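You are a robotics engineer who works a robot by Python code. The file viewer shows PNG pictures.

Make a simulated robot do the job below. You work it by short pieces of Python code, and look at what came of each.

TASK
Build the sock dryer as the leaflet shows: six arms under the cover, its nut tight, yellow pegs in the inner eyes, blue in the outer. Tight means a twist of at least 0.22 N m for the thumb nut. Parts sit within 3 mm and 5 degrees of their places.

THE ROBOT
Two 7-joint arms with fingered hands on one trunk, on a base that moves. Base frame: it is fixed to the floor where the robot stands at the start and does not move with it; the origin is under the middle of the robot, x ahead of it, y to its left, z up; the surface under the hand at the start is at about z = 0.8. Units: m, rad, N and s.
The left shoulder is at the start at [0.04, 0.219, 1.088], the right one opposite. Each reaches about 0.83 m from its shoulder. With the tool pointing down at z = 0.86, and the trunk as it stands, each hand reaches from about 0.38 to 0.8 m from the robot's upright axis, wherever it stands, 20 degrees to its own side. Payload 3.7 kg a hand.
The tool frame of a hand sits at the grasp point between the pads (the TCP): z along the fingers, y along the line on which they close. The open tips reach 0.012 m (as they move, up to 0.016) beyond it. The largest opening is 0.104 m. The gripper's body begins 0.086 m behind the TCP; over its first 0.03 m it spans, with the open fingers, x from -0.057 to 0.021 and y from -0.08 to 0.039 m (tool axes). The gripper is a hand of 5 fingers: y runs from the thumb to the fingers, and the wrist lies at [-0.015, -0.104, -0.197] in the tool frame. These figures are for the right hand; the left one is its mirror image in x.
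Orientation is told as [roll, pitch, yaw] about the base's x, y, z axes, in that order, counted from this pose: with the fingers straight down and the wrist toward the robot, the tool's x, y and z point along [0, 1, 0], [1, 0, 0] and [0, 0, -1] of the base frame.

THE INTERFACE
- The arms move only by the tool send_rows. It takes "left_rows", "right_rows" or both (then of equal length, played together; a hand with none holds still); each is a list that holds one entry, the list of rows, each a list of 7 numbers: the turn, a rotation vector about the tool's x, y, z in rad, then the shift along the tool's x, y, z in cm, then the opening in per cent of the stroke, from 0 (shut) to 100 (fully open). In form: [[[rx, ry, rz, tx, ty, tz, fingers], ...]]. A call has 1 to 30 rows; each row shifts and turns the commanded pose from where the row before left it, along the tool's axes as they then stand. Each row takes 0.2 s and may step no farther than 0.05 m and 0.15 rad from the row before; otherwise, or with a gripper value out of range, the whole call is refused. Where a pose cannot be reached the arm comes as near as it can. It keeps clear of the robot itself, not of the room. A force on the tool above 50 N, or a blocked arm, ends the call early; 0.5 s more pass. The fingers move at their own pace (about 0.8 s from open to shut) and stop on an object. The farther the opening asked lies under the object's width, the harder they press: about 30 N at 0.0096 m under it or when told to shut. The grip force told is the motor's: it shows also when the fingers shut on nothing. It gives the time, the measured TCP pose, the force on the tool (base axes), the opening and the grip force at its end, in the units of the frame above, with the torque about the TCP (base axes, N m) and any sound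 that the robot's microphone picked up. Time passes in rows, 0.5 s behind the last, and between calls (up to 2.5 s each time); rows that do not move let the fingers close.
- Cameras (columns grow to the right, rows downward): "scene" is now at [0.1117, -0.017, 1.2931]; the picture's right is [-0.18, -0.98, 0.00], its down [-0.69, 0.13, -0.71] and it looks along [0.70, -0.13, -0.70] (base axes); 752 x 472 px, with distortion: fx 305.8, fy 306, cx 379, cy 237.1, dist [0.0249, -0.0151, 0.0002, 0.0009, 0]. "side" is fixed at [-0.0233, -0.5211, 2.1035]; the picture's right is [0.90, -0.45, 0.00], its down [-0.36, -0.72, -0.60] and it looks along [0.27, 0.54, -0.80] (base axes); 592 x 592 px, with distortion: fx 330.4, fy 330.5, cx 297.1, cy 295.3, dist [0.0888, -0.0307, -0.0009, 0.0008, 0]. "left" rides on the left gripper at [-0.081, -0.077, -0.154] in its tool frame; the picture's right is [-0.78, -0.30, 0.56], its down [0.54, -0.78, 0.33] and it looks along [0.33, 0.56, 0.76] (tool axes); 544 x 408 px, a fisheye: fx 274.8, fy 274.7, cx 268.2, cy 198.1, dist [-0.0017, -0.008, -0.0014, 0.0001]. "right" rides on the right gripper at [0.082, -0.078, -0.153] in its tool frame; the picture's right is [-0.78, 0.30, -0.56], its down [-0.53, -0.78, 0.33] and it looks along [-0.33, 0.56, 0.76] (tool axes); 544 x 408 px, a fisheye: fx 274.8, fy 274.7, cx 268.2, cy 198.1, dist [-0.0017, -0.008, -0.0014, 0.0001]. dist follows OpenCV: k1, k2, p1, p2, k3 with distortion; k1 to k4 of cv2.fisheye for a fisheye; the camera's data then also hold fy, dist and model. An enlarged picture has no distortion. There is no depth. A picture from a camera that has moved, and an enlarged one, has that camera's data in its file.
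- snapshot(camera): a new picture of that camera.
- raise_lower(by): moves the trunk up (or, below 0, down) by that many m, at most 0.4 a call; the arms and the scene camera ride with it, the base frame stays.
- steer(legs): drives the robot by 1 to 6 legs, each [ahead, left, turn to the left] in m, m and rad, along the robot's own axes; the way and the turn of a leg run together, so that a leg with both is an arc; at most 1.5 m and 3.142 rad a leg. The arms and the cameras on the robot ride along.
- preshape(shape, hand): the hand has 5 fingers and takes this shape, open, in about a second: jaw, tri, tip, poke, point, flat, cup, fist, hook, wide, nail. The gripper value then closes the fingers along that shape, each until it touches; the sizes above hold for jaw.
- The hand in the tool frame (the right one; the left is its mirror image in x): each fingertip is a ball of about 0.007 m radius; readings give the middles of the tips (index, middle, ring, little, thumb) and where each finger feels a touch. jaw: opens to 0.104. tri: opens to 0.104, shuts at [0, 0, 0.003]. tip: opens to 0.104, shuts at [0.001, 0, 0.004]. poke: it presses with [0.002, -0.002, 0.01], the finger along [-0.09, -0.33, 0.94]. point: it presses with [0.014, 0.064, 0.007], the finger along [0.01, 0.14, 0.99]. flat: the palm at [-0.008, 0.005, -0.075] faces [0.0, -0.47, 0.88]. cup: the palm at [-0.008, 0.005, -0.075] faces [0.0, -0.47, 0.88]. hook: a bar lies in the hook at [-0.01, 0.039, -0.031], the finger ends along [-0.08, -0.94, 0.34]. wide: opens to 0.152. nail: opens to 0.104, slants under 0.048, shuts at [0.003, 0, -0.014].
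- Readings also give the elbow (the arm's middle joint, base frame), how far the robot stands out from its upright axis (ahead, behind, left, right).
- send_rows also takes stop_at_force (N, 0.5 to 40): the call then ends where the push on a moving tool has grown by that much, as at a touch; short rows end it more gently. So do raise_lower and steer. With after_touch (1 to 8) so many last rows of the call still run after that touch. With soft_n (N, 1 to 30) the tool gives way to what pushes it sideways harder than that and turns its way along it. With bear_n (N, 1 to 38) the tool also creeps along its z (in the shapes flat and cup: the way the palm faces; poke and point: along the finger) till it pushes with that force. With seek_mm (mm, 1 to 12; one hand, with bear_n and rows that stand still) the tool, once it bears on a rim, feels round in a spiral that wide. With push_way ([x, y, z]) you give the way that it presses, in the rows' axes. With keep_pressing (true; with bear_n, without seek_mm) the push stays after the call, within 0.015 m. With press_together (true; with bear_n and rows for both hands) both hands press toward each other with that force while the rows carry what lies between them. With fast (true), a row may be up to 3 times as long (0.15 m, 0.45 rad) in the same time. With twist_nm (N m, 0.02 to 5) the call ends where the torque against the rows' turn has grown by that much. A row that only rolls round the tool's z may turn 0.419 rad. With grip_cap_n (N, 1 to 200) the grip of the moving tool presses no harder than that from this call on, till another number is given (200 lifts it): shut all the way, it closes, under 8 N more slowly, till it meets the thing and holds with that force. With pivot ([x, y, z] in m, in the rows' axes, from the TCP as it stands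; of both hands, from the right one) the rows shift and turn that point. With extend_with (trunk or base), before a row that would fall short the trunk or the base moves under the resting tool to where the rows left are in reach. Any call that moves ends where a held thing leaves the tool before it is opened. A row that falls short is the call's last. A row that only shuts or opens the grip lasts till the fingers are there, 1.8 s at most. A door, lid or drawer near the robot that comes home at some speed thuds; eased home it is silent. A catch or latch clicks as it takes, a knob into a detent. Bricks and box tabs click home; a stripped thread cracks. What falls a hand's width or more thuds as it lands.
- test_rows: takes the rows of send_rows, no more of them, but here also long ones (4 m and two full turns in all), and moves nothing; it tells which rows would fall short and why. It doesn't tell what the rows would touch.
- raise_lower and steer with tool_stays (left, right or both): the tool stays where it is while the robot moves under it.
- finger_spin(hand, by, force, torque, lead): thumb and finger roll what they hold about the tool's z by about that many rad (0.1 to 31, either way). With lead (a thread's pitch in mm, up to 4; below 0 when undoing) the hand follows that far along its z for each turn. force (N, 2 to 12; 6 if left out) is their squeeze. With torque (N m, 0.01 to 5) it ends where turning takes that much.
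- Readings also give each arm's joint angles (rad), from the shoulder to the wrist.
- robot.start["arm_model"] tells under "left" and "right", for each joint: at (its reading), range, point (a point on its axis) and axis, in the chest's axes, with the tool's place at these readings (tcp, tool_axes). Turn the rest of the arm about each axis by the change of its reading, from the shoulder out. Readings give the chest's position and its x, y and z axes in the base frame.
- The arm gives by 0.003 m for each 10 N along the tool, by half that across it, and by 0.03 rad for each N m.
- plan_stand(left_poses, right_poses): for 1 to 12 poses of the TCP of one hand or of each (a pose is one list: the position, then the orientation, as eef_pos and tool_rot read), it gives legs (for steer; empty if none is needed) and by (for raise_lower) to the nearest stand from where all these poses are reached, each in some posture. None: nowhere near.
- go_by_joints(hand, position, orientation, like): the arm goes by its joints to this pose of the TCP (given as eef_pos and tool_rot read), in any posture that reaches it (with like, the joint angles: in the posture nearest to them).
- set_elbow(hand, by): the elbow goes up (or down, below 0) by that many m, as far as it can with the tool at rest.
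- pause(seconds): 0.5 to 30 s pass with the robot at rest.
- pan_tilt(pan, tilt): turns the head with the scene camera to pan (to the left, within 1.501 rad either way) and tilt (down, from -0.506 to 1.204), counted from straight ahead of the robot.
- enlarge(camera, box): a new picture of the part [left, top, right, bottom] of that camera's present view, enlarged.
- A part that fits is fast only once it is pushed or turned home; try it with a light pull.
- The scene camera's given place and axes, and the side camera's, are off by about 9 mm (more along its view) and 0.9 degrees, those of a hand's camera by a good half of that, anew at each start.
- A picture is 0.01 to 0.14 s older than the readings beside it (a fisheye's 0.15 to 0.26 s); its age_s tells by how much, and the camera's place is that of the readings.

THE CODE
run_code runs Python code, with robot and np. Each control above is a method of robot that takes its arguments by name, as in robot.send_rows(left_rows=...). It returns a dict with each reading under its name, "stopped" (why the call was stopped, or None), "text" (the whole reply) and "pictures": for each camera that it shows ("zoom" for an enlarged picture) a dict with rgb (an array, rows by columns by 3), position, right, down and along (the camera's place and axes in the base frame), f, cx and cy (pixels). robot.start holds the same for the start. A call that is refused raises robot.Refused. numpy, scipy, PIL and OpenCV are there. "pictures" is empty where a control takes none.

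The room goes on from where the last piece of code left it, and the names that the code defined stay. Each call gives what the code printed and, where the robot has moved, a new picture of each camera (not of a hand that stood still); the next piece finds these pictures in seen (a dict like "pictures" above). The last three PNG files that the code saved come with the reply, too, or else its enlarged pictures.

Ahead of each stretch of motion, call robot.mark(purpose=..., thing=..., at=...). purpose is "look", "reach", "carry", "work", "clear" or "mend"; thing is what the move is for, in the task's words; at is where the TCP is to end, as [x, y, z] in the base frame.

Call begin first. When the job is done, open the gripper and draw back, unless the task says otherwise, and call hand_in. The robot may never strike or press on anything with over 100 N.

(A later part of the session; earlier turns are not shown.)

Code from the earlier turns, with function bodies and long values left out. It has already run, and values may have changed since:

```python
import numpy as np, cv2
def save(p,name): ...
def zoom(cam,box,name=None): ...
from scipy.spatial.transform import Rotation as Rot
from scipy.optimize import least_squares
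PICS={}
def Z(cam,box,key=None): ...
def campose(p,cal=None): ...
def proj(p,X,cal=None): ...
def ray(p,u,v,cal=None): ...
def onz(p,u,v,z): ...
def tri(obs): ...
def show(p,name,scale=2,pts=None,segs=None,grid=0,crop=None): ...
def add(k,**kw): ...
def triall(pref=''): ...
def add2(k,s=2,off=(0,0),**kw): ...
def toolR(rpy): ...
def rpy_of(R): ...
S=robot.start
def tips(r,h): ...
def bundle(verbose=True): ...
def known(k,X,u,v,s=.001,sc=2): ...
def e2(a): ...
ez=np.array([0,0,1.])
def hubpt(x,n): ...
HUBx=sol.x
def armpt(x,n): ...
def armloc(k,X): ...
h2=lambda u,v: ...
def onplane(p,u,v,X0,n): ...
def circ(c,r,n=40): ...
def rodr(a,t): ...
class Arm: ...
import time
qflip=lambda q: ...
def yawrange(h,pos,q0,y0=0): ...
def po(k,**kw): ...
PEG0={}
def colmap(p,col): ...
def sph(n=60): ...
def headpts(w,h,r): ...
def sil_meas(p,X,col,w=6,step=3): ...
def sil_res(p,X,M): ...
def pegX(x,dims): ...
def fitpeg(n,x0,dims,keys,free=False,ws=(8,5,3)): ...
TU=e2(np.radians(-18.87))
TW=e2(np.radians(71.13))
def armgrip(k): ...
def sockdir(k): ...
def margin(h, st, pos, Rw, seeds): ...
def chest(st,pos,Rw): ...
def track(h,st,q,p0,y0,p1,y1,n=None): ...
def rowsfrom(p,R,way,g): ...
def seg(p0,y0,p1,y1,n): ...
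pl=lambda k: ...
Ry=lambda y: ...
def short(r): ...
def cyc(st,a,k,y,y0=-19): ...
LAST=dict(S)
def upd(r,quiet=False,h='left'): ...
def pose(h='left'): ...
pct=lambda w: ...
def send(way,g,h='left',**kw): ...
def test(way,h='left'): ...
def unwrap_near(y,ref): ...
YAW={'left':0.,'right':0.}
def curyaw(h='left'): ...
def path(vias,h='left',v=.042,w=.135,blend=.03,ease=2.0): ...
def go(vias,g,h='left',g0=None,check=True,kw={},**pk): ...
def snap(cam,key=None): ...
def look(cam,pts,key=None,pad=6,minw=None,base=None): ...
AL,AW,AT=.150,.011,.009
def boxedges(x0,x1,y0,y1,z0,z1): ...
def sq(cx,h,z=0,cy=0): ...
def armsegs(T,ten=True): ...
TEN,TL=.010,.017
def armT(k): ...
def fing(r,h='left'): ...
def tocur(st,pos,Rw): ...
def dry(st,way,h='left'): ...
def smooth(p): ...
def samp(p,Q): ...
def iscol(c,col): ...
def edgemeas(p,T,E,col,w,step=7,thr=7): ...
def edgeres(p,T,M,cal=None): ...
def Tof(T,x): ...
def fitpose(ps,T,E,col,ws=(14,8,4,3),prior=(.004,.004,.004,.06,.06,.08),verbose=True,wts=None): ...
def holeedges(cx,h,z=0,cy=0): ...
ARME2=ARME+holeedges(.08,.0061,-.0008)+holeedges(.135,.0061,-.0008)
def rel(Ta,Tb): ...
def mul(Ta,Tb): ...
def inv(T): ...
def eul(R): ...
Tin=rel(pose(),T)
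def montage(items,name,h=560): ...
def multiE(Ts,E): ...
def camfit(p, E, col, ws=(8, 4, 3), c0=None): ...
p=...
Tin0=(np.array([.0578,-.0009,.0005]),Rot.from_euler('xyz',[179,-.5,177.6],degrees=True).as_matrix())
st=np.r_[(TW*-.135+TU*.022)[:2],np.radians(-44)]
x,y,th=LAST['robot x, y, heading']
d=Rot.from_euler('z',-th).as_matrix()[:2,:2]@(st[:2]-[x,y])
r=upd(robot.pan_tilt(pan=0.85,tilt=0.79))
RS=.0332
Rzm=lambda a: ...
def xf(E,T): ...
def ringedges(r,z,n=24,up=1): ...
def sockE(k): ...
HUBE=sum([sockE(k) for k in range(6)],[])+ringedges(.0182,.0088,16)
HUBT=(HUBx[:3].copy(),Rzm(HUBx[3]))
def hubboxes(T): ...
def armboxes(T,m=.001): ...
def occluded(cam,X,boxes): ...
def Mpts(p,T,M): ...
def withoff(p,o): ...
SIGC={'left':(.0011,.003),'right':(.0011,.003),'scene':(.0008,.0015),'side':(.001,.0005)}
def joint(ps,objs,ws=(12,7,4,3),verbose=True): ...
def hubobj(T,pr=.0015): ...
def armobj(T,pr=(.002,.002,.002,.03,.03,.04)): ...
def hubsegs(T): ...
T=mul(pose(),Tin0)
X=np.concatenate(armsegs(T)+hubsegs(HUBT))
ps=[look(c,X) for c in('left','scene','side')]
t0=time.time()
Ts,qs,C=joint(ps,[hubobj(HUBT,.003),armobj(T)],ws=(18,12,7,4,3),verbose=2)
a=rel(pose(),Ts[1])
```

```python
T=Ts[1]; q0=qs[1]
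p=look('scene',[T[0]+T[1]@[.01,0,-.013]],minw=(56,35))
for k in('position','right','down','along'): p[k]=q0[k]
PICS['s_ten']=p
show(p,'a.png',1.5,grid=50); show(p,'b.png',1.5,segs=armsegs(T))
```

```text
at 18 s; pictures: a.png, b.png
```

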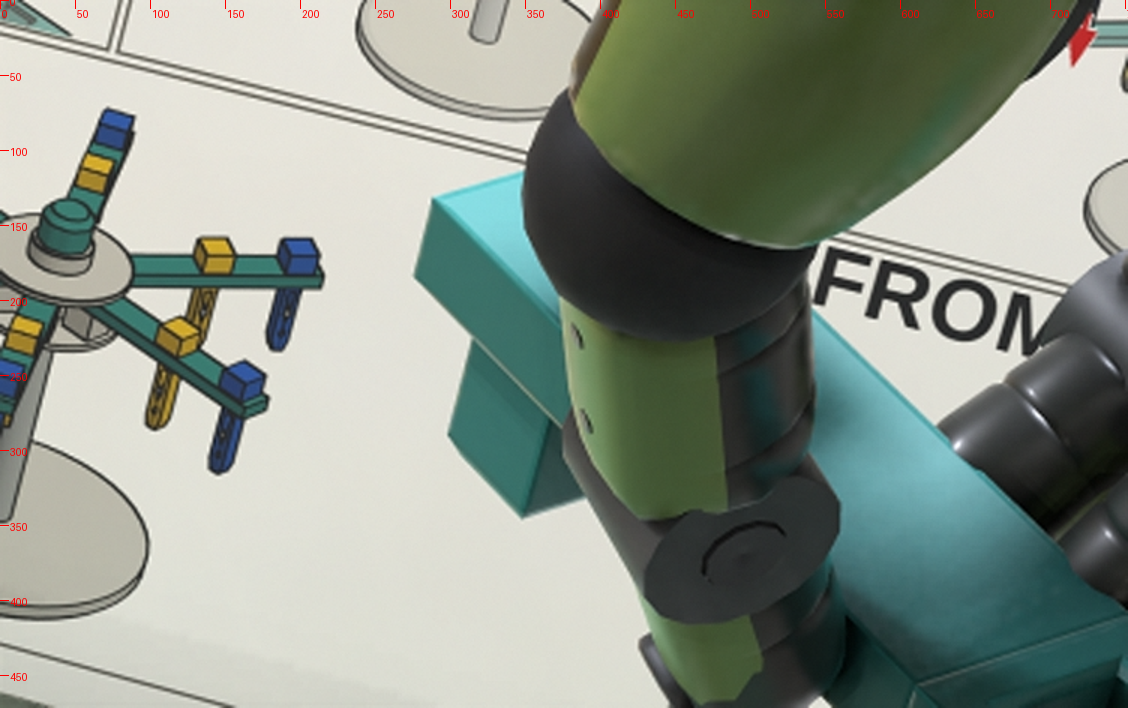

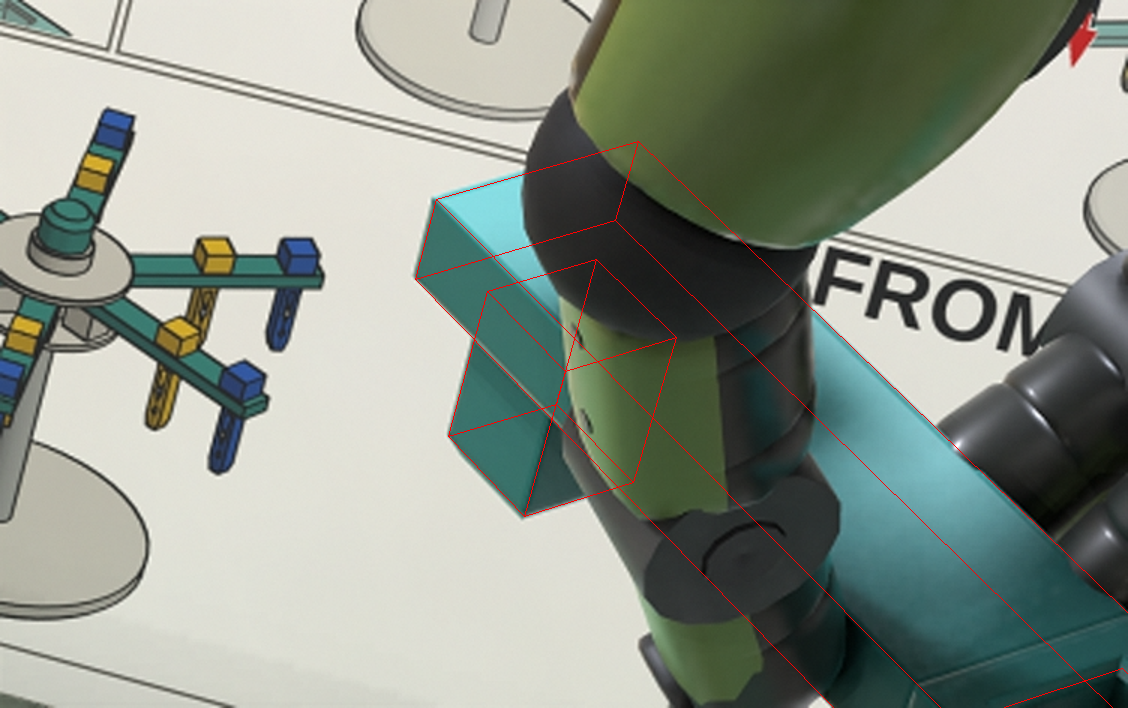

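```python
HUBT=(np.array([.5012,-.3189,.9937]),Rzm(np.radians(2.93)))
ARME3=ARME2+[e for e in boxedges(TEN-.006,TEN+.006,-.006,.006,-AT-TL,-AT) if min(e[0][2],e[1][2])<-AT-.001]
def armobj(T,pr=(.002,.002,.002,.03,.03,.04)): return dict(T=T,E=ARME3,col='T',prior=np.array(pr),boxes=lambda T:armboxes(T,-.0008)[:1]+[(T,np.array([TEN-.005,-.005,-AT-TL+.001]),np.array([TEN+.005,.005,-AT]))],self=True)
def armseat(Th,k,up=0): return mul(Th,(Rzm(k*np.pi/3)@np.array([RS-TEN,0,AT+up]),Rzm(k*np.pi/3)))
def via(T,yref):
    e=np.degrees(rpy_of(T[1])); e[2]=unwrap_near(e[2],yref); return T[0],e
Tin=(np.array([.0565,-.0015,-.0008]),Rot.from_euler('xyz',[178.6,-1.0,177.4],degrees=True).as_matrix())
PLACED={}
def measarm(k,cams=('left','scene','side'),pic=True,ws=(14,9,5,3)):
    global Tp,Th,qs
    T=mul(pose(),Tin); X=np.concatenate(armsegs(T)+hubsegs(HUBT)); ps=[look(c,X) for c in cams]
    ho=hubobj(HUBT,.001); ho['boxes']=lambda Th:hubboxes(Th)+sum([armboxes(armseat(Th,j),.002) for j in PLACED],[])
    Ts,qs,C=joint(ps,[ho,armobj(T)],ws=ws,verbose=2); Th,Tp=Ts
    D=rel(armseat(Th,k),Tp); tip=D[0]+D[1]@[TEN,0,-AT-TL]-[TEN,0,-AT]
    print(' tenon tip vs socket mouth (radial,tangential,up) mm',(tip*1000).round(2),'angles',eul(D[1]))
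    if pic:
        segs=armsegs(Tp)+hubsegs(Th); montage([(q,dict(segs=segs)) for q in qs if q['cam']!='left'],'a.png',600)
    return tip,D
Tt=mul(armseat(HUBT,3,TL+.006),inv(Tin)); p1,e1=via(Tt,-87); print(p1,e1)
robot.mark(purpose="carry",thing="arm",at=[float(v) for v in p1-ez*.023])
r=go([(p1+ez*.048,e1),(p1,e1)],pct(.008),v=.03,blend=.02)
tip,D=measarm(3)
```

```text
[ 0.4215 -0.3219  1.0259] [ -0.9355  -1.4439 -89.6704]
t 20.0 left [ 0.421  -0.3216  1.0278] [ -0.9  -1.4 -89.8] F [0.0, -0.6, -0.2] T [-0.01, 0.02, -0.04] w 0.0192 g 20.3 stop None ["left joints allow a turn about the tool's z of: [3.142, -2.618]"]
  [('W', 'left', 155, 0.24), ('T', 'left', 181, 0.15), ('W', 'scene', 92, 0.19), ('T', 'scene', 178, 0.47), ('W', 'side', 123, 0.32), ('T', 'side', 113, 0.23)]
  d [([0.4, 0.1, -0.1], [0.0, 0.02, -0.13]), ([-0.8, 0.4, -0.5], [-0.37, -0.29, -0.02]), ([-1.5, -0.4, 0.2], [-0.05, -0.03, -0.21]), ([0.6, -0.0, 0.1], [-0.0, -0.02, 0.02]), ([0.1, 0.1, 0.2], [0.0, -0.01, 0.0])]
 tenon tip vs socket mouth (radial,tangential,up) mm [ 1.52 -0.37  7.44] angles [ 0.4  0.3 -0. ]
at 20 s; pictures: scene, left, side, a.png
```

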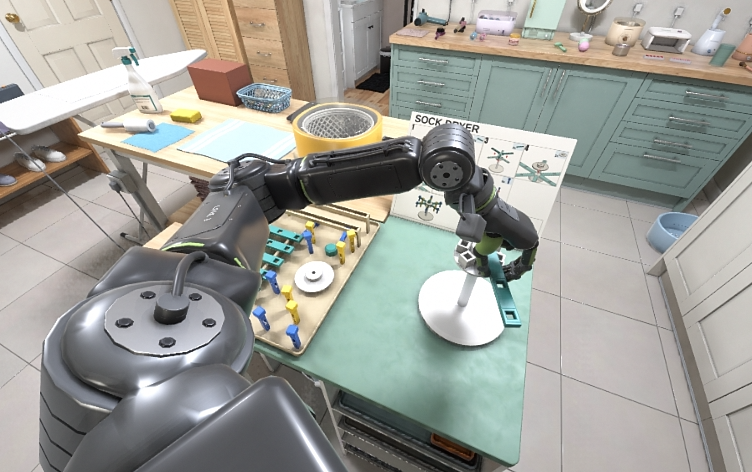

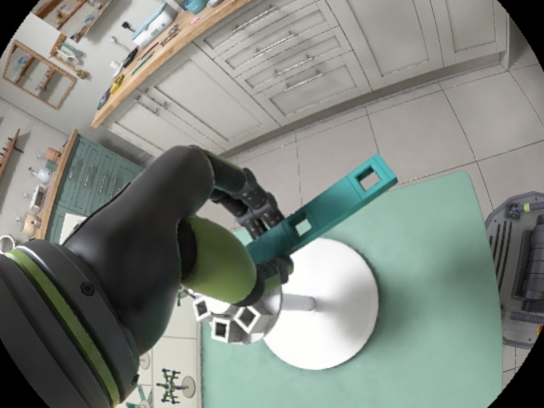

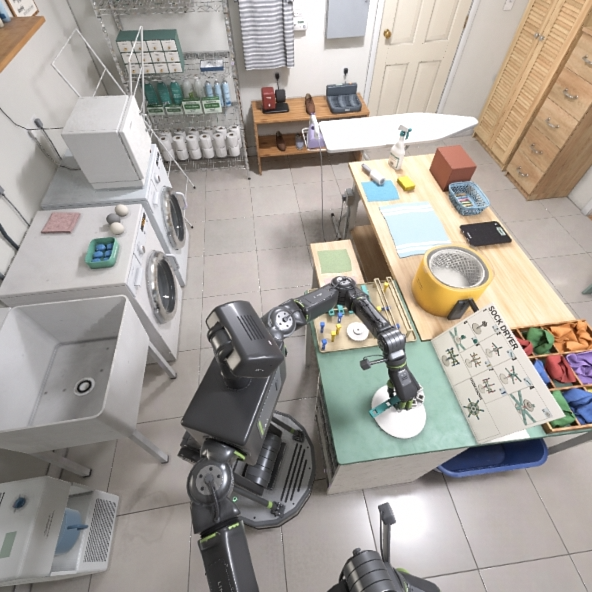

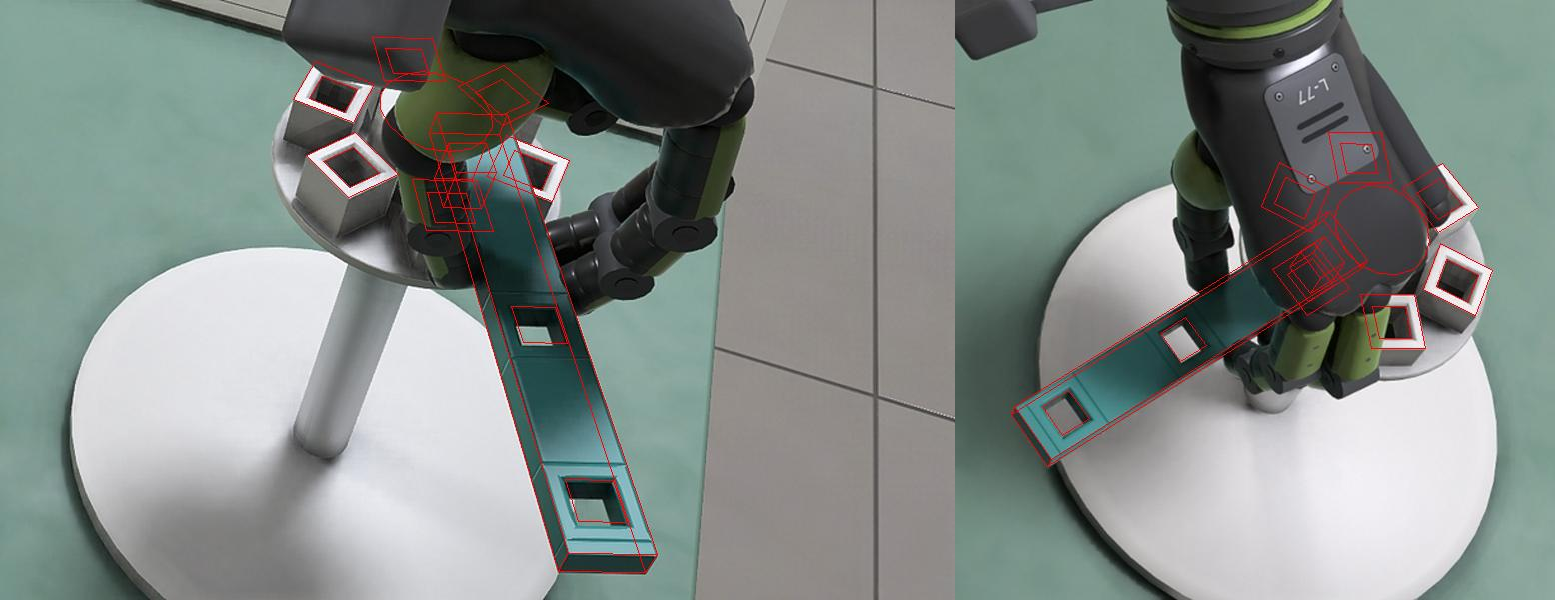

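```python
def tcp_for(Tdes,Tnow): return mul(mul(Tdes,inv(Tnow)),pose())
def lower(Tseat,Tnow,ups,g,F=4,**kw):
    way=[tcp_for((Tseat[0]+ez*u,Tseat[1]),Tnow) for u in ups]; z0=pose()[0][2]; zs=tcp_for(Tseat,Tnow)[0][2]
    r=send(way,g,stop_at_force=F,**kw); print(' above seat by mm',round((pose()[0][2]-zs)*1000,1)); fing(r); return r
robot.mark(purpose="carry",thing="arm",at=[float(v) for v in tcp_for(armseat(Th,3),Tp)[0]])
r=lower(armseat(Th,3),Tp,[TL+.004,TL+.002,TL-.001,TL-.004,TL-.008,TL-.012,.002,0,-.0015],pct(.008))
tip,D=measarm(3)
```

```text
t 22.1 left [ 0.4219 -0.3215  1.0027] [ -1.3  -1.1 -89.6] F [-2.5, -1.0, 2.2] T [0.02, -0.03, 0.0] w 0.0199 g 20.5 stop None ["left joints allow a turn about the tool's z of: [3.142, -2.618]"]
 above seat by mm -0.9
['left_fingertips: [[-0.0088, 0.0159, 0.0023], [0.009, 0.0151, 0.0029], [0.0244, -0.0051, -0.0666], [0.0378, -0.006, -0.0714], [-0.0006, -0.0164, 0.0016]]', 'left_touch: [[-0.009, 0.0117, 0.0031], [0.0088, 0.0116, 0.0025], -, -, [-0.0002, -0.0114, 0.0016]]']
  [('W', 'left', 151, 0.18), ('T', 'left', 162, 0.17), ('W', 'scene', 37, 0.6), ('T', 'scene', 157, 0.44), ('W', 'side', 129, 0.3), ('T', 'side', 125, 0.17)]
  d [([0.2, -0.1, 0.1], [0.0, 0.0, -0.1]), ([-0.9, -0.7, 0.6], [-1.25, -1.15, -0.56]), ([-1.0, 0.6, -0.9], [0.1, 0.04, -0.14]), ([0.6, -0.2, 0.1], [-0.02, -0.02, 0.03]), ([0.0, 0.1, 0.2], [0.0, -0.0, 0.0])]
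 tenon tip vs socket mouth (radial,tangential,up) mm [  0.37   0.51 -17.09] angles [ 1.   0.7 -0.3]
at 22 s; pictures: scene, left, side, a.png
```

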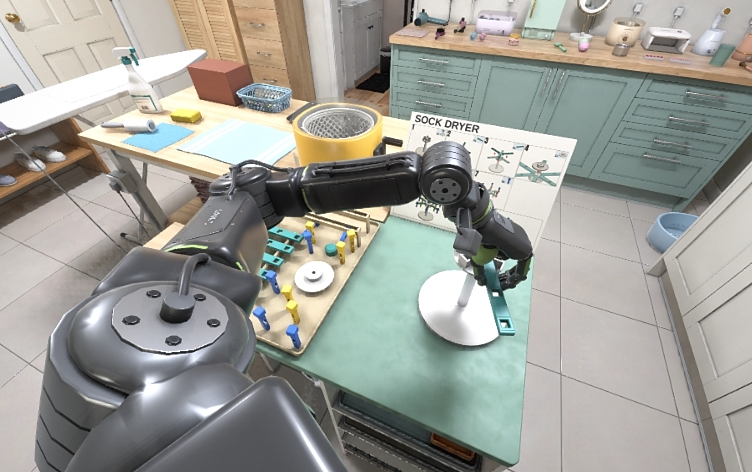

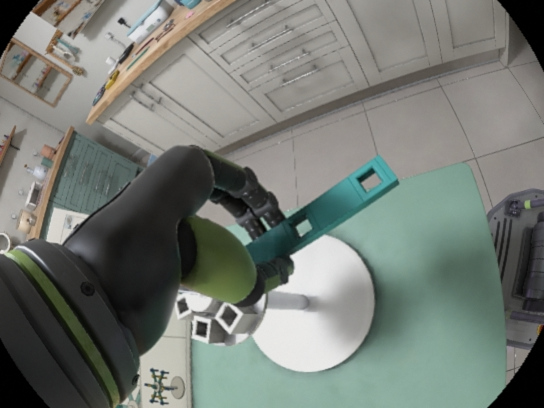

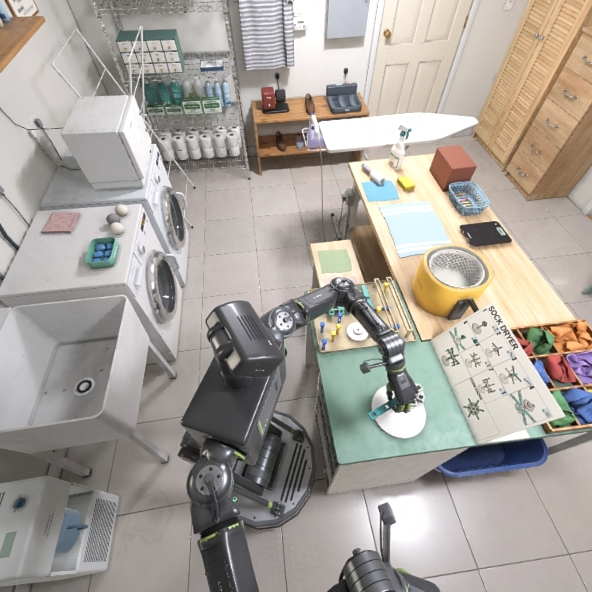

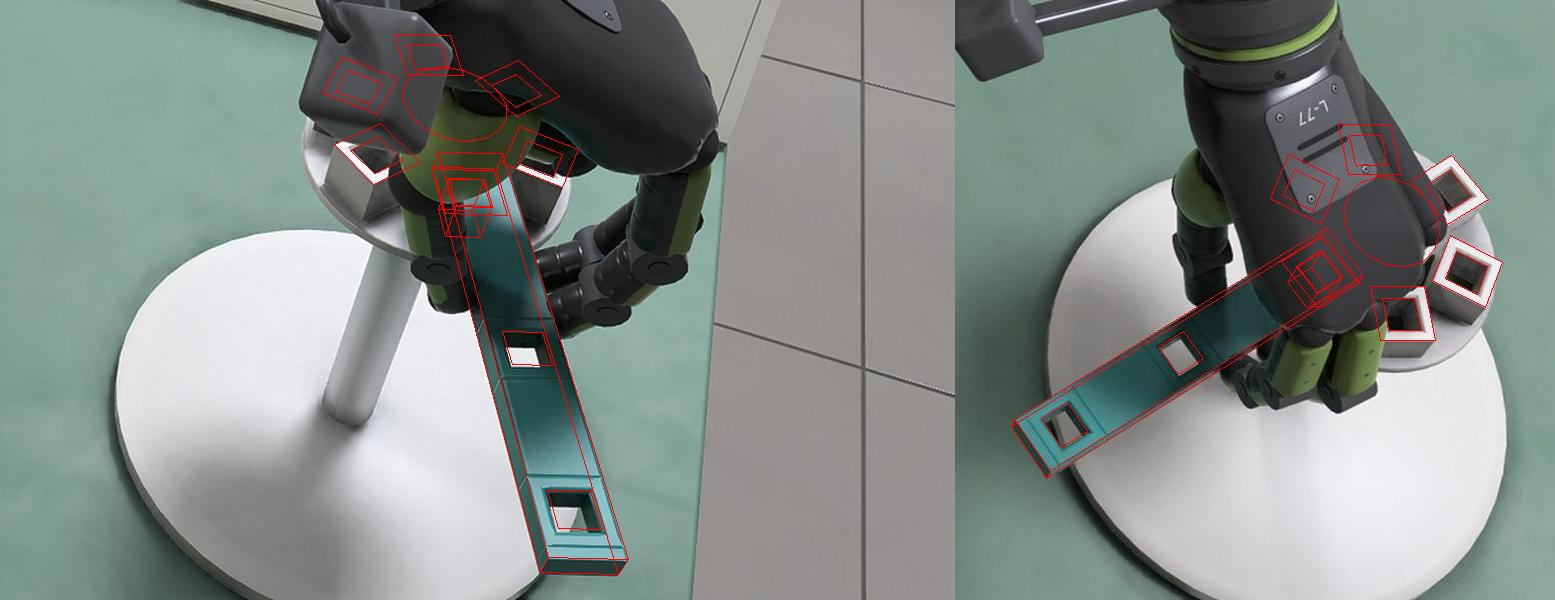

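```python
f15=lambda k,u,v:(k,(u+.5)/1.5-.5,(v+.5)/1.5-.5)
Tt=PICS['l2_a0']['pose']
for nm,o in dict(thumbIP=[f15('s2_a0',378,492),f15('d2',311,443),f15('l2_a0',288,607)],idxDIP=[f15('s2_a0',649,228),f15('d2',590,459),f15('l2_a0',226,270)],idxPIP=[f15('s2_a0',622,126),f15('d2',622,401),f15('l2_a0',148,190)],
   idxtip=[f15('s2_a0',615,292),f15('d2',546,470),f15('l2_a0',246,348)],thtip=[f15('s2_a0',430,495),f15('d2',346,463),f15('l2_a0',292,582)],thMCP=[f15('s2_a0',215,410),f15('d2',290,335)]).items():
    X,e=tri(o); print(nm,(Tt[1].T@(X-Tt[0])*1000).round(1),(e*1000).round(1))
print(PICS['s2_a0']['f'], np.linalg.norm(Tt[0]-PICS['s2_a0']['position']))
```

```text
thumbIP [ -5.1 -34.5 -15.2] [0.  0.2 0.2]
idxDIP [-13.9  31.4  -7.8] [0.5 0.2 0.6]
idxPIP [-16.5  36.9 -33.8] [0.3 0.4 0.5]
idxtip [-5.8 23.   5.5] [0.5 0.6 0.2]
thtip [  2.6 -24.1   5.5] [0.2 0.3 0.2]
thMCP [  3.  -39.4 -48.5] [0.7 0.7]
1774.3 0.6447897486778152
at 22 s; pictures: none, as the robot has not moved
```

```python
PLACED[3]=0
# tool frame as the hand camera sees it (anchored on the triangulated fingertips)
_p=PICS['l2_a0']; KC=rel(campose(_p),mul(_p['pose'],(np.array([.0022,0,.0005]),np.eye(3))))
def seen_tool(q): return mul(campose(q),KC)
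def release_go(vias,gopen,gnext,at,thing,nlift=3,**pk):
    robot.mark(purpose="clear",thing=thing[0],at=[float(v) for v in vias[0][0]])
    way=path(vias,**pk); Q=path.last; t=test(way)
    assert 'fall short' not in t,t
    way=[pose()]+way; g=np.r_[np.full(nlift+1,gopen),np.full(len(way)-nlift-1,gnext)]
    if len(way)<=30:
        robot.mark(purpose="reach",thing=thing[1],at=[float(v) for v in at]); r=send(way,g)
    else: raise Exception(len(way))
    YAW['left']=Q[-1,5]; return r
TRAYARM={k:armT(k) for k in range(6)}
GRIP=(np.array([.057,-.001,.0005]),np.array([[-1,0,0],[0,1,0],[0,0,-1.]]))   # tool in the arm's frame
def pregrasp(k,h=.035):
    T=mul(TRAYARM[k],GRIP); return via((T[0]+ez*h,T[1]),-19)
p0,_=pose(); y0=curyaw(); pg,eg=pregrasp(1); print(pg,eg)
vias=[(p0+ez*.055,y0),(np.r_[p0[:2]*.75+pg[:2]*.25,1.06],y0*.75+eg[2]*.25),(pg+ez*.07,eg),(pg,eg)]
r=release_go(vias,pct(.034),pct(.027),pg-ez*.035,("arm","arm"),v=.046)
def measpick(k,pic=True):
    global Ts,qs
    js=[j for j in TRAYARM if k<=j<=k+2]
    p=look('left',np.concatenate([np.concatenate(armsegs(TRAYARM[j],0)) for j in js[:2]]),f'pick{k}')
    Ts,qs,C=joint([p],[armobj(TRAYARM[j],(.002,.002,.0003,.003,.003,.025) if j==k else (.0006,.0006,.0003,.003,.003,.005)) for j in js],ws=(16,10,5,3),verbose=2)
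    Tt=seen_tool(qs[0]); a=rel(Ts[0],Tt); print(' tool in arm frame',(a[0]*1000).round(1),eul(a[1]),'seen-read',((Tt[0]-pose()[0])*1000).round(1))
    if pic: show(qs[0],'a.png',1.3,segs=sum([armsegs(T,0) for T in Ts],[]))
    return Ts[0],Tt
Ta,Tt=measpick(1)
```

```text
[0.5153 0.2433 0.869 ] [  0.      0.    -18.733]
t 27.7 left [0.5159 0.2416 0.866 ] [ -0.1   0.  -18.4] F [-0.1, 0.5, 0.6] T [-0.02, 0.0, 0.0] w 0.0279 g 0.0 stop None ["left joints allow a turn about the tool's z of: [2.793, 0.0]"]
  [('T', 'left', 212, 0.45), ('T', 'left', 177, 0.26), ('T', 'left', 142, 0.2)]
  d [([4.1, -1.1, 0.1], [-0.0, 0.03, -1.74]), ([-0.1, -0.0, -0.0], [-0.01, -0.0, 0.09]), ([0.1, 0.2, 0.0], [-0.03, -0.0, 0.11]), ([-1.2, -0.2, -0.7], [-0.0, 0.1, -0.03])]
 tool in arm frame [56.7 -2.2 31.3] [ 180.    -0.1 -177.8] seen-read [ 0.9  1.9 -1.1]
at 28 s; pictures: scene, left, side, a.png
```

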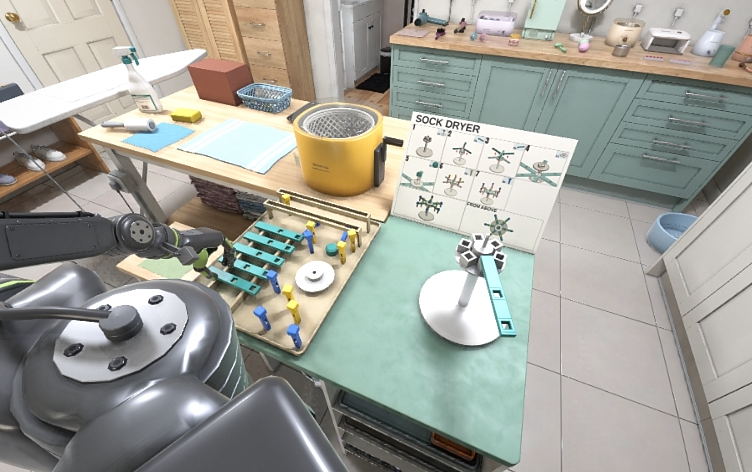

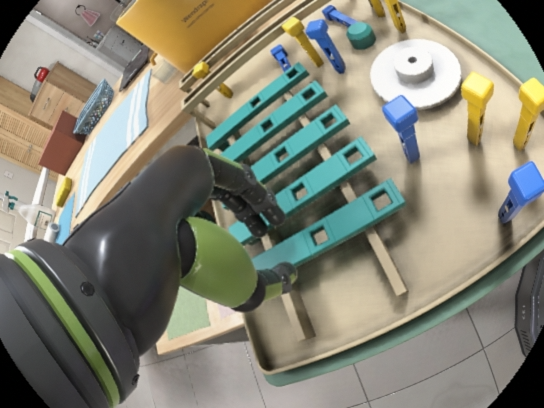

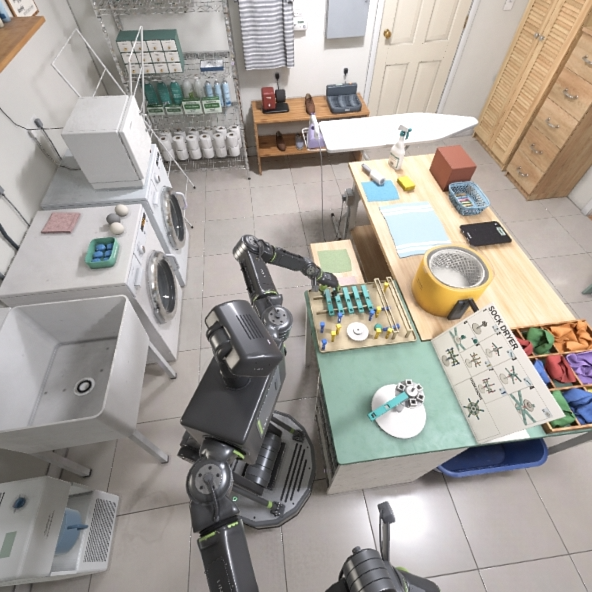

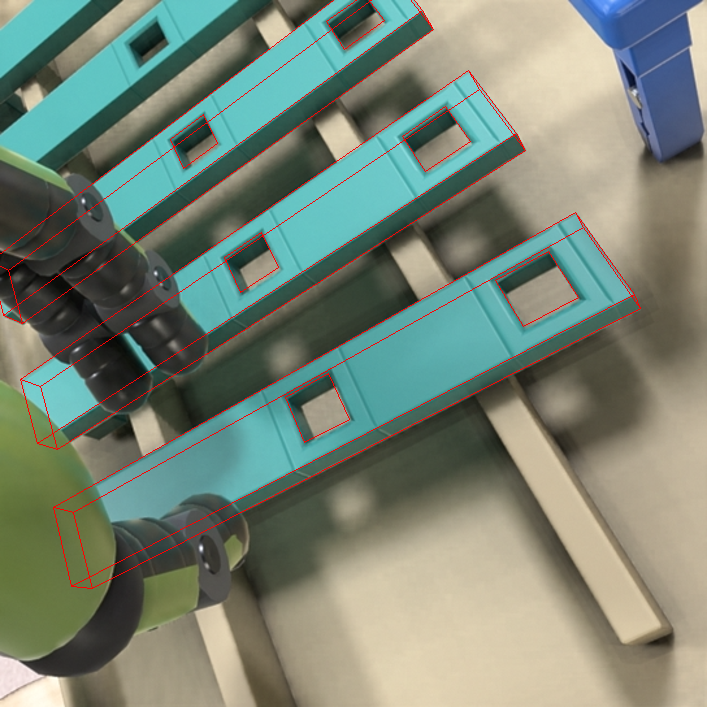

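```python
GRIP=(np.array([.057,-.0015,.0006]),Rot.from_euler('xyz',[180,0,178.8],degrees=True).as_matrix())
def grasp(Tdes,Tt,gopen,gshut,cap,fr=(.25,.6,.88,1,1),**kw):
    T=tcp_for(Tdes,Tt); p0,R_=pose(); way=[(np.r_[T[0][:2],p0[2]+(T[0][2]-p0[2])*s],T[1]) for s in fr]+[T]
    r=send(way,[gopen]*len(fr)+[gshut],grip_cap_n=cap,**kw); fing(r); return r
r=grasp(mul(Ta,GRIP),Tt,pct(.027),pct(.008),20)
```

```text
t 29.9 left [0.5161 0.2413 0.8372] [  0.1   0.1 -21.7] F [1.0, -0.2, 0.3] T [0.0, -0.05, 0.0] w 0.0171 g 20.0 stop None ["left joints allow a turn about the tool's z of: [2.269, 0.0]"]
['left_fingertips: [[-0.0087, 0.0156, 0.0039], [0.0085, 0.0147, 0.0027], [0.0249, -0.0071, -0.0592], [0.0363, -0.0083, -0.0655], [0.0002, -0.0156, 0.0012]]', 'left_touch: [[-0.0088, 0.0113, 0.0036], [0.0084, 0.0099, 0.0024], -, -, [0.0, -0.0116, 0.0024]]']
at 30 s; pictures: scene, left, side
```

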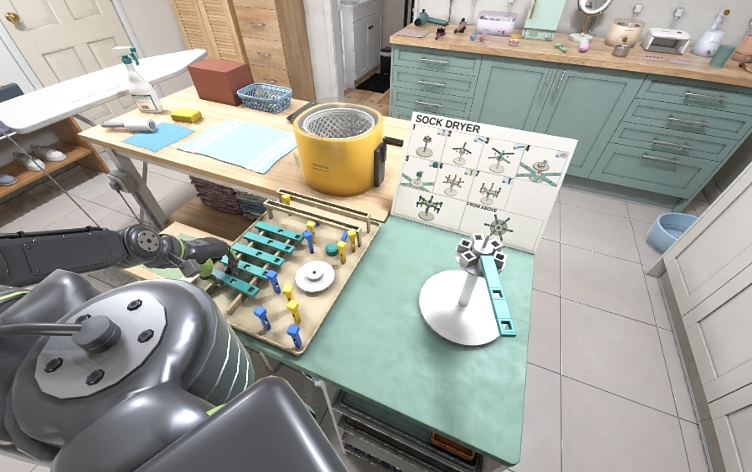

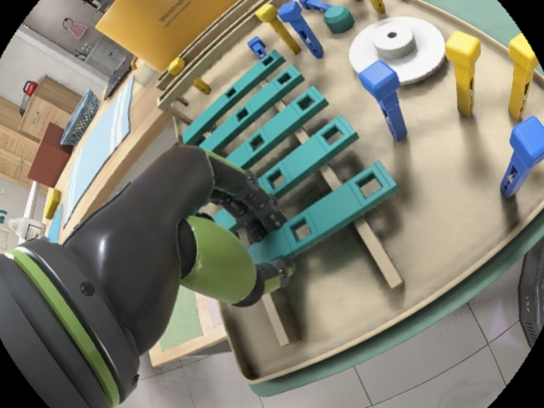

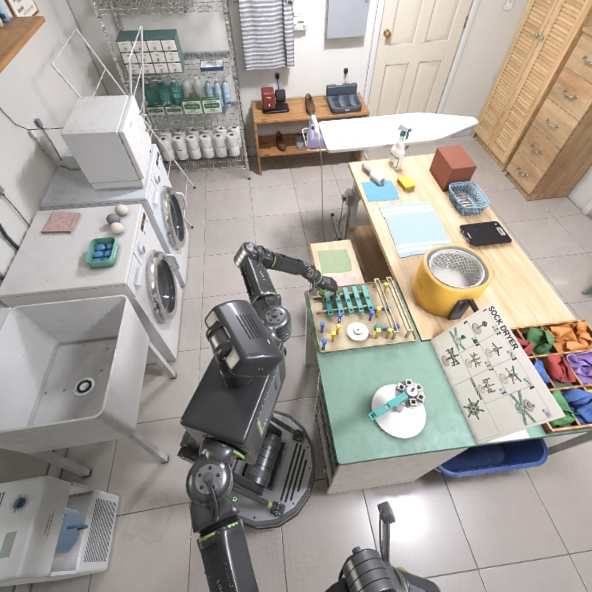

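```python
TRAYARM[1]=Ta
p=look('left',np.concatenate(armsegs(Ta,0))); s=look('scene',np.concatenate(armsegs(Ta,0)),minw=(70,45)); d=look('side',np.concatenate(armsegs(Ta,0)),minw=(50,50))
Ts,qs,C=joint([p,s,d],[armobj(Ta,(.003,.003,.001,.05,.02,.04)),armobj(TRAYARM[2],(.001,.001,.0003,.003,.003,.01)),armobj(TRAYARM[3],(.0006,.0006,.0003,.003,.003,.005))],ws=(16,10,5,3),verbose=2)
a=rel(seen_tool(qs[0]),Ts[0]); print(a[0]*1000,eul(a[1]))
montage([(qs[0],{}),(qs[1],{})],'a.png',620)
```

```text
[('T', 'left', 208, 0.74), ('T', 'left', 165, 0.23), ('T', 'left', 97, 0.23), ('T', 'scene', 250, 0.37), ('T', 'scene', 190, 0.39), ('T', 'scene', 35, 0.78), ('T', 'side', 108, 0.44), ('T', 'side', 77, 0.42), ('T', 'side', 105, 0.46)]
  d [([-1.2, 1.0, -0.2], [0.52, 0.91, -1.47]), ([0.2, -0.1, -0.0], [0.06, -0.02, -0.07]), ([0.2, 0.0, 0.0], [-0.01, -0.03, 0.12]), ([-1.6, 0.2, 0.1], [0.02, 0.02, -0.14]), ([0.5, -0.1, -0.1], [-0.03, -0.01, 0.04]), ([-0.1, -0.0, 0.2], [0.0, -0.0, -0.0])]
[58.001  -0.2742  1.4542] [ 178.9   -0.  -180. ]
at 30 s; pictures: a.png
```

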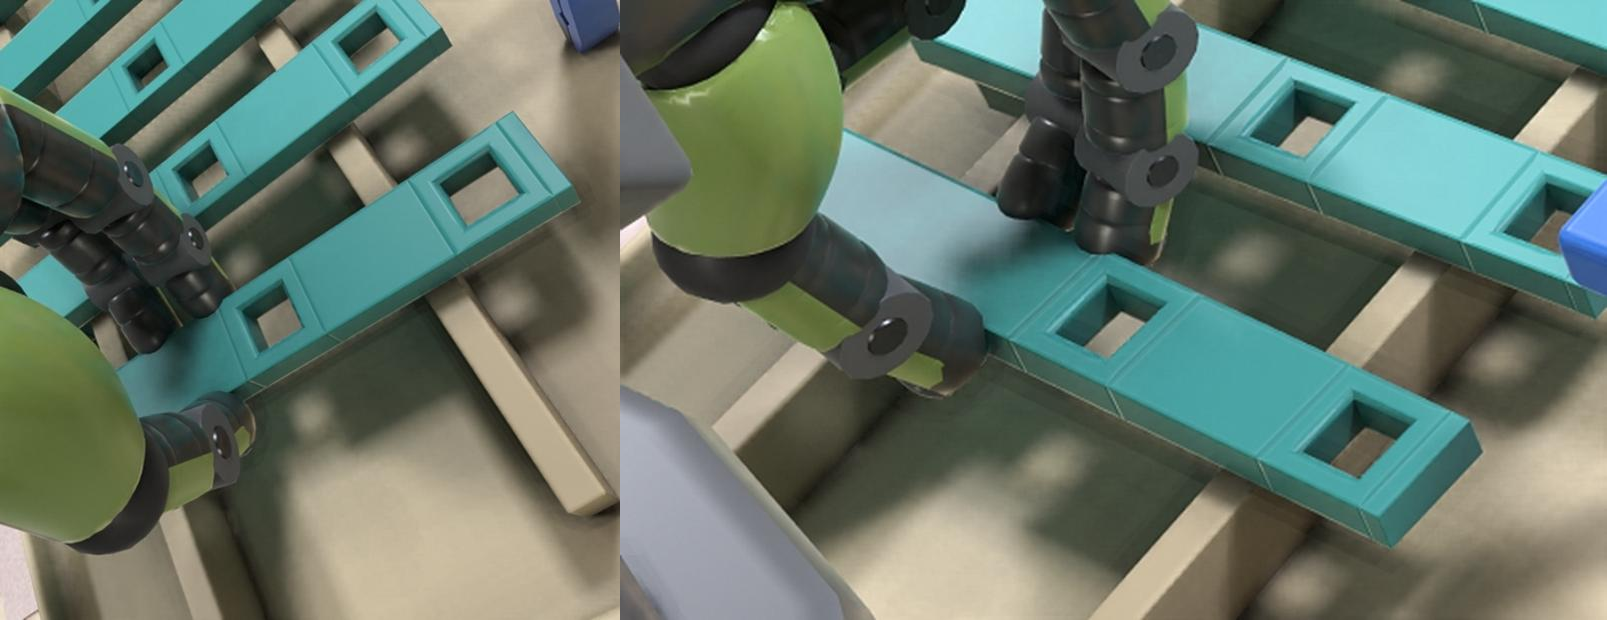

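```python
def boxdist(X,boxes):
    d=np.full(len(X),9.)
    for (c,R),lo,hi in boxes:
        o=(X-c)@R; d=np.minimum(d,np.linalg.norm(np.maximum(np.maximum(lo-o,o-hi),0),axis=1))
    return d
def pegboxes(n):
    x=PEG0[n]; return [((x,np.eye(3)),np.array([-.012,-.012,-.072]),np.array([.012,.012,.0]))]
TRAYPEG=set(PEG0)
RACK=[((np.zeros(3),Rzm(np.radians(-18.87))),np.array([.645,.16,.80]),np.array([.735,.48,.868]))]
def world(): return hubboxes(HUBT)+sum([armboxes(armseat(HUBT,j),0) for j in PLACED],[])+sum([pegboxes(n) for n in TRAYPEG],[])+RACK
ARMP=np.array([[x,y,-AT] for x in np.linspace(0,AL,12) for y in(-AW,AW)]+[[TEN+a,b,-AT-TL] for a in(-.006,.006) for b in(-.006,.006)])
FING=np.array([[-.008,.02,.012],[.009,.02,.012],[0,-.02,.012],[.009,.04,0],[0,-.042,-.01],[.04,-.005,-.05],[.025,-.005,-.045]])
def clearance(way,X,boxes=None):
    boxes=boxes or world(); p,R=pose(); out=[]
    for p1,R1 in way:
        dR=Rot.from_matrix(R.T@R1).as_rotvec()
        out.append(min(boxdist(X@(R@Rot.from_rotvec(dR*s).as_matrix()).T+p+(p1-p)*s,boxes).min() for s in(.33,.67,1))); p,R=p1,R1
    return (np.array(out)*1000).round().astype(int)
def carryarm(k,yref,vf=None,run=True):
    p0,_=pose(); y0=curyaw(); p1,e1=via(mul(armseat(HUBT,k,TL+.006),inv(Tin)),yref); Y=lambda s:y0+(e1[2]-y0)*s
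    mid=lambda s,z:np.r_[p0[:2]+(p1[:2]-p0[:2])*s,z]
    vias=vf(p0,y0,p1,e1,mid,Y) if vf else [(p0+ez*.045,y0),(mid(.04,.96),Y(.18)),(mid(.45,1.07),Y(.6)),(p1+ez*.045,e1),(p1,e1)]
    way=path(vias,v=.044,w=.143,blend=.025); X=np.r_[ARMP@Tin[1].T+Tin[0],FING]; c=clearance(way,X); t=test(way); print(len(way),c,t)
    if run and 'fall short' not in t and c.min()>=4:
        robot.mark(purpose="carry",thing="arm",at=[float(v) for v in p1-ez*.023])
        r=send(way,pct(.008)); YAW['left']=e1[2]; fing(r); return measarm(k)
Tin=mul((np.array([.0012,0,0]),np.eye(3)),a); Tin=(Tin[0]*[1,1,0]-[.002,0,0],Rot.from_euler('xyz',[179,-.5,179.5],degrees=True).as_matrix()); print(Tin[0])
del TRAYARM[0],TRAYARM[1]
carryarm(1,-207)
```

```text
[ 0.0572 -0.0003  0.    ]
27 [ 20  20  20  31  50  70  84  91  99 107 114 125 136 147 157 165 171 174 163 134 107  83  64  49  25  13   9] every row is in reach
t 36.5 left [ 0.5371 -0.2462  1.0268] [ -0.6  -0.9 152.5] F [0.0, -0.1, -1.0] T [-0.03, -0.01, 0.02] w 0.0161 g 20.1 stop None ["left joints allow a turn about the tool's z of: [0.524, -5.411]"]
['left_fingertips: [[-0.0087, 0.0156, 0.0039], [0.0085, 0.0147, 0.0027], [0.025, -0.0052, -0.0662], [0.0376, -0.0048, -0.0708], [-0.0021, -0.0152, 0.0032]]', 'left_touch: [[-0.0094, 0.0109, 0.0049], [0.0078, 0.0097, 0.0028], -, -, [-0.0021, -0.0107, 0.0029]]']
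  [('W', 'left', 153, 0.41), ('T', 'left', 168, 0.45), ('W', 'scene', 284, 0.17), ('T', 'scene', 189, 0.22), ('W', 'side', 245, 0.2), ('T', 'side', 93, 0.2)]
  d [([-1.1, -0.4, 0.1], [-0.01, -0.02, -0.07]), ([1.5, -0.4, -1.4], [-0.86, 0.91, 1.3]), ([1.0, 1.3, 0.6], [0.08, -0.1, -0.01]), ([0.2, -0.3, -0.2], [-0.0, 0.01, -0.04]), ([-0.5, -0.0, -0.4], [-0.0, 0.01, 0.0])]
 tenon tip vs socket mouth (radial,tangential,up) mm [ 1.38 -0.6   4.8 ] angles [0.4 1.1 1.5]
at 37 s; pictures: scene, left, side, a.png
```

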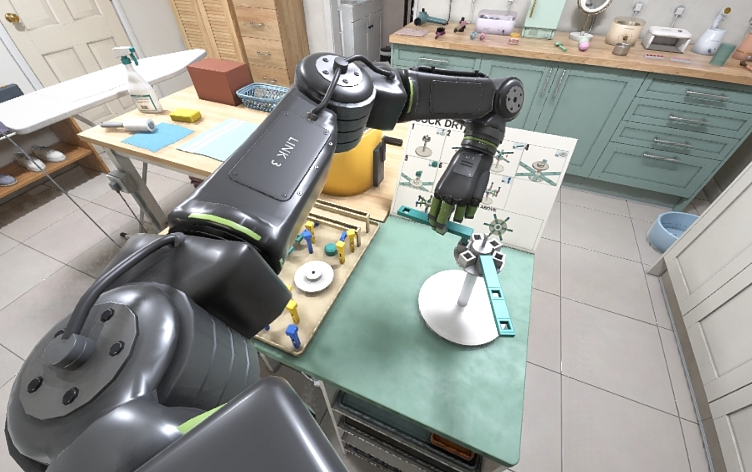

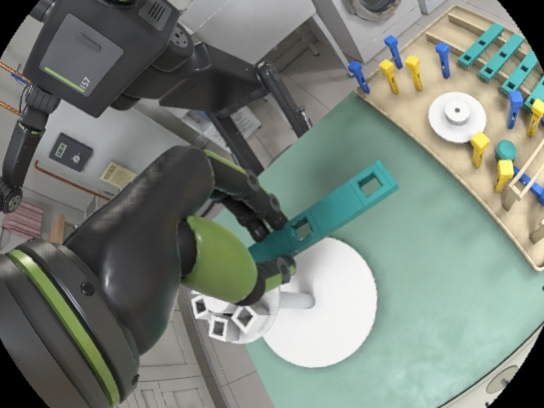

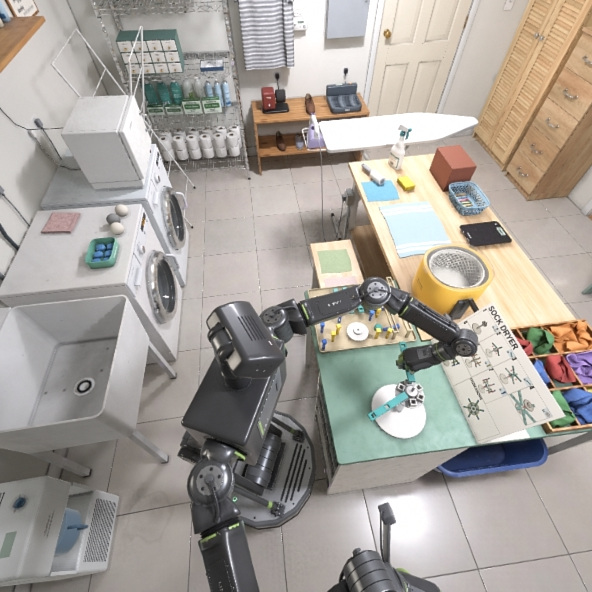

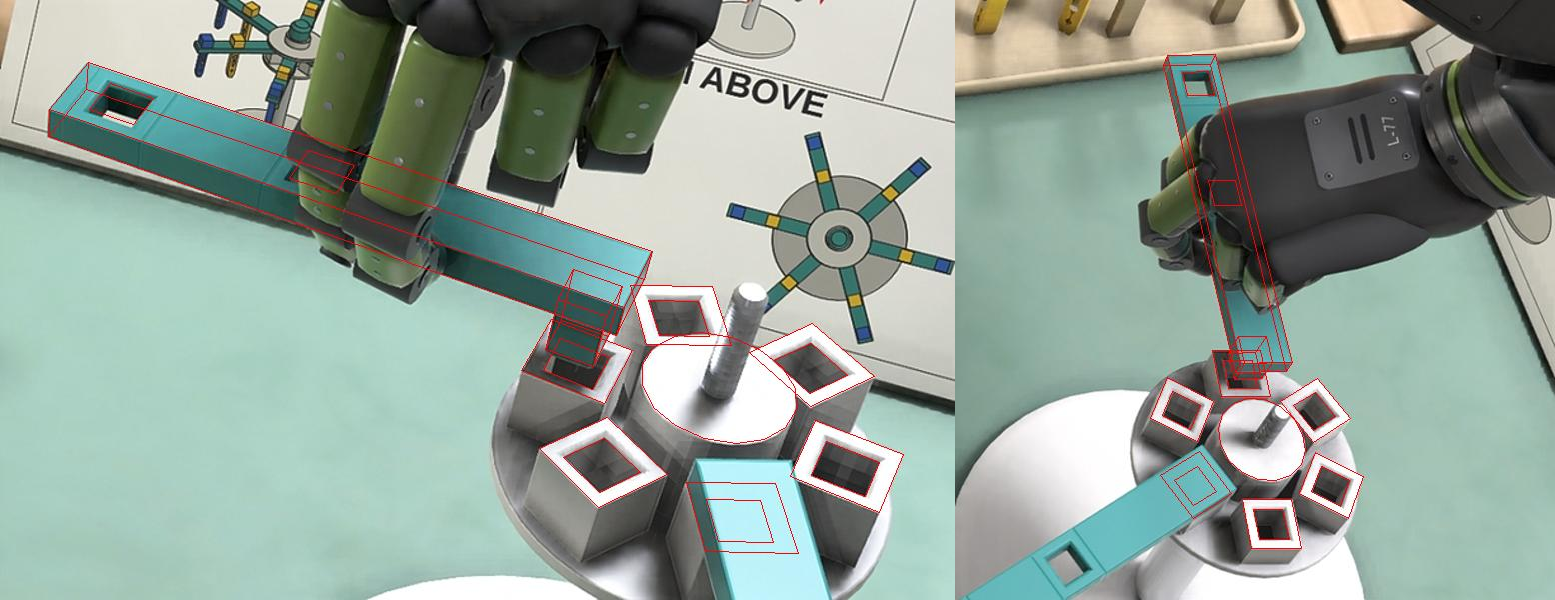

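```python
UPS=[TL+.003,TL+.0015,TL-.001,TL-.004,TL-.008,TL-.012,.002,0,-.001]
r=lower(armseat(Th,1),Tp,UPS,pct(.008))
Tin=rel(pose(),armseat(HUBT,1)); tip,D=measarm(1)
```

```text
t 38.3 left [ 0.5352 -0.2467  1.0179] [ -1.4  -0.6 150.6] F [0.7, 0.1, 0.0] T [-0.01, -0.05, 0.05] w 0.0164 g 20.0 stop stopped in row 7 (left hand): the force on the tool changed by as much as was asked; the commanded pose now lies on the row's line, as far along as the tool got ["left joints allow a turn about the tool's z of: [0.524, -5.411]", "stopped in row 7 (left hand): the force on the tool changed by as much as was asked; the commanded pose now lies on the row's line, as far along as the tool got"]
 above seat by mm 12.0
['left_fingertips: [[-0.0087, 0.0156, 0.0039], [0.009, 0.0147, 0.0025], [0.025, -0.0052, -0.0662], [0.0376, -0.0048, -0.0708], [-0.0023, -0.0163, 0.0017]]', 'left_touch: [[-0.0087, 0.0114, 0.0037], [0.0091, 0.0104, 0.0025], -, -, [-0.0011, -0.0097, 0.003]]']
  [('W', 'left', 156, 0.45), ('T', 'left', 24, 0.48), ('W', 'scene', 278, 0.18), ('T', 'scene', 38, 0.84), ('W', 'side', 253, 0.25), ('T', 'side', 86, 0.28)]
  d [([-1.1, -0.6, -0.0], [-0.0, -0.03, -0.08]), ([2.3, 1.3, 3.4], [0.57, -0.36, 0.16]), ([1.4, 1.1, -0.4], [0.07, -0.11, 0.03]), ([-0.1, -0.3, -0.0], [-0.02, 0.02, -0.03]), ([-0.5, -0.1, -0.4], [-0.0, 0.01, -0.0])]
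 tenon tip vs socket mouth (radial,tangential,up) mm [  3.55  -2.08 -13.47] angles [-0.  -0.7  0.2]
at 38 s; pictures: scene, left, side, a.png
```

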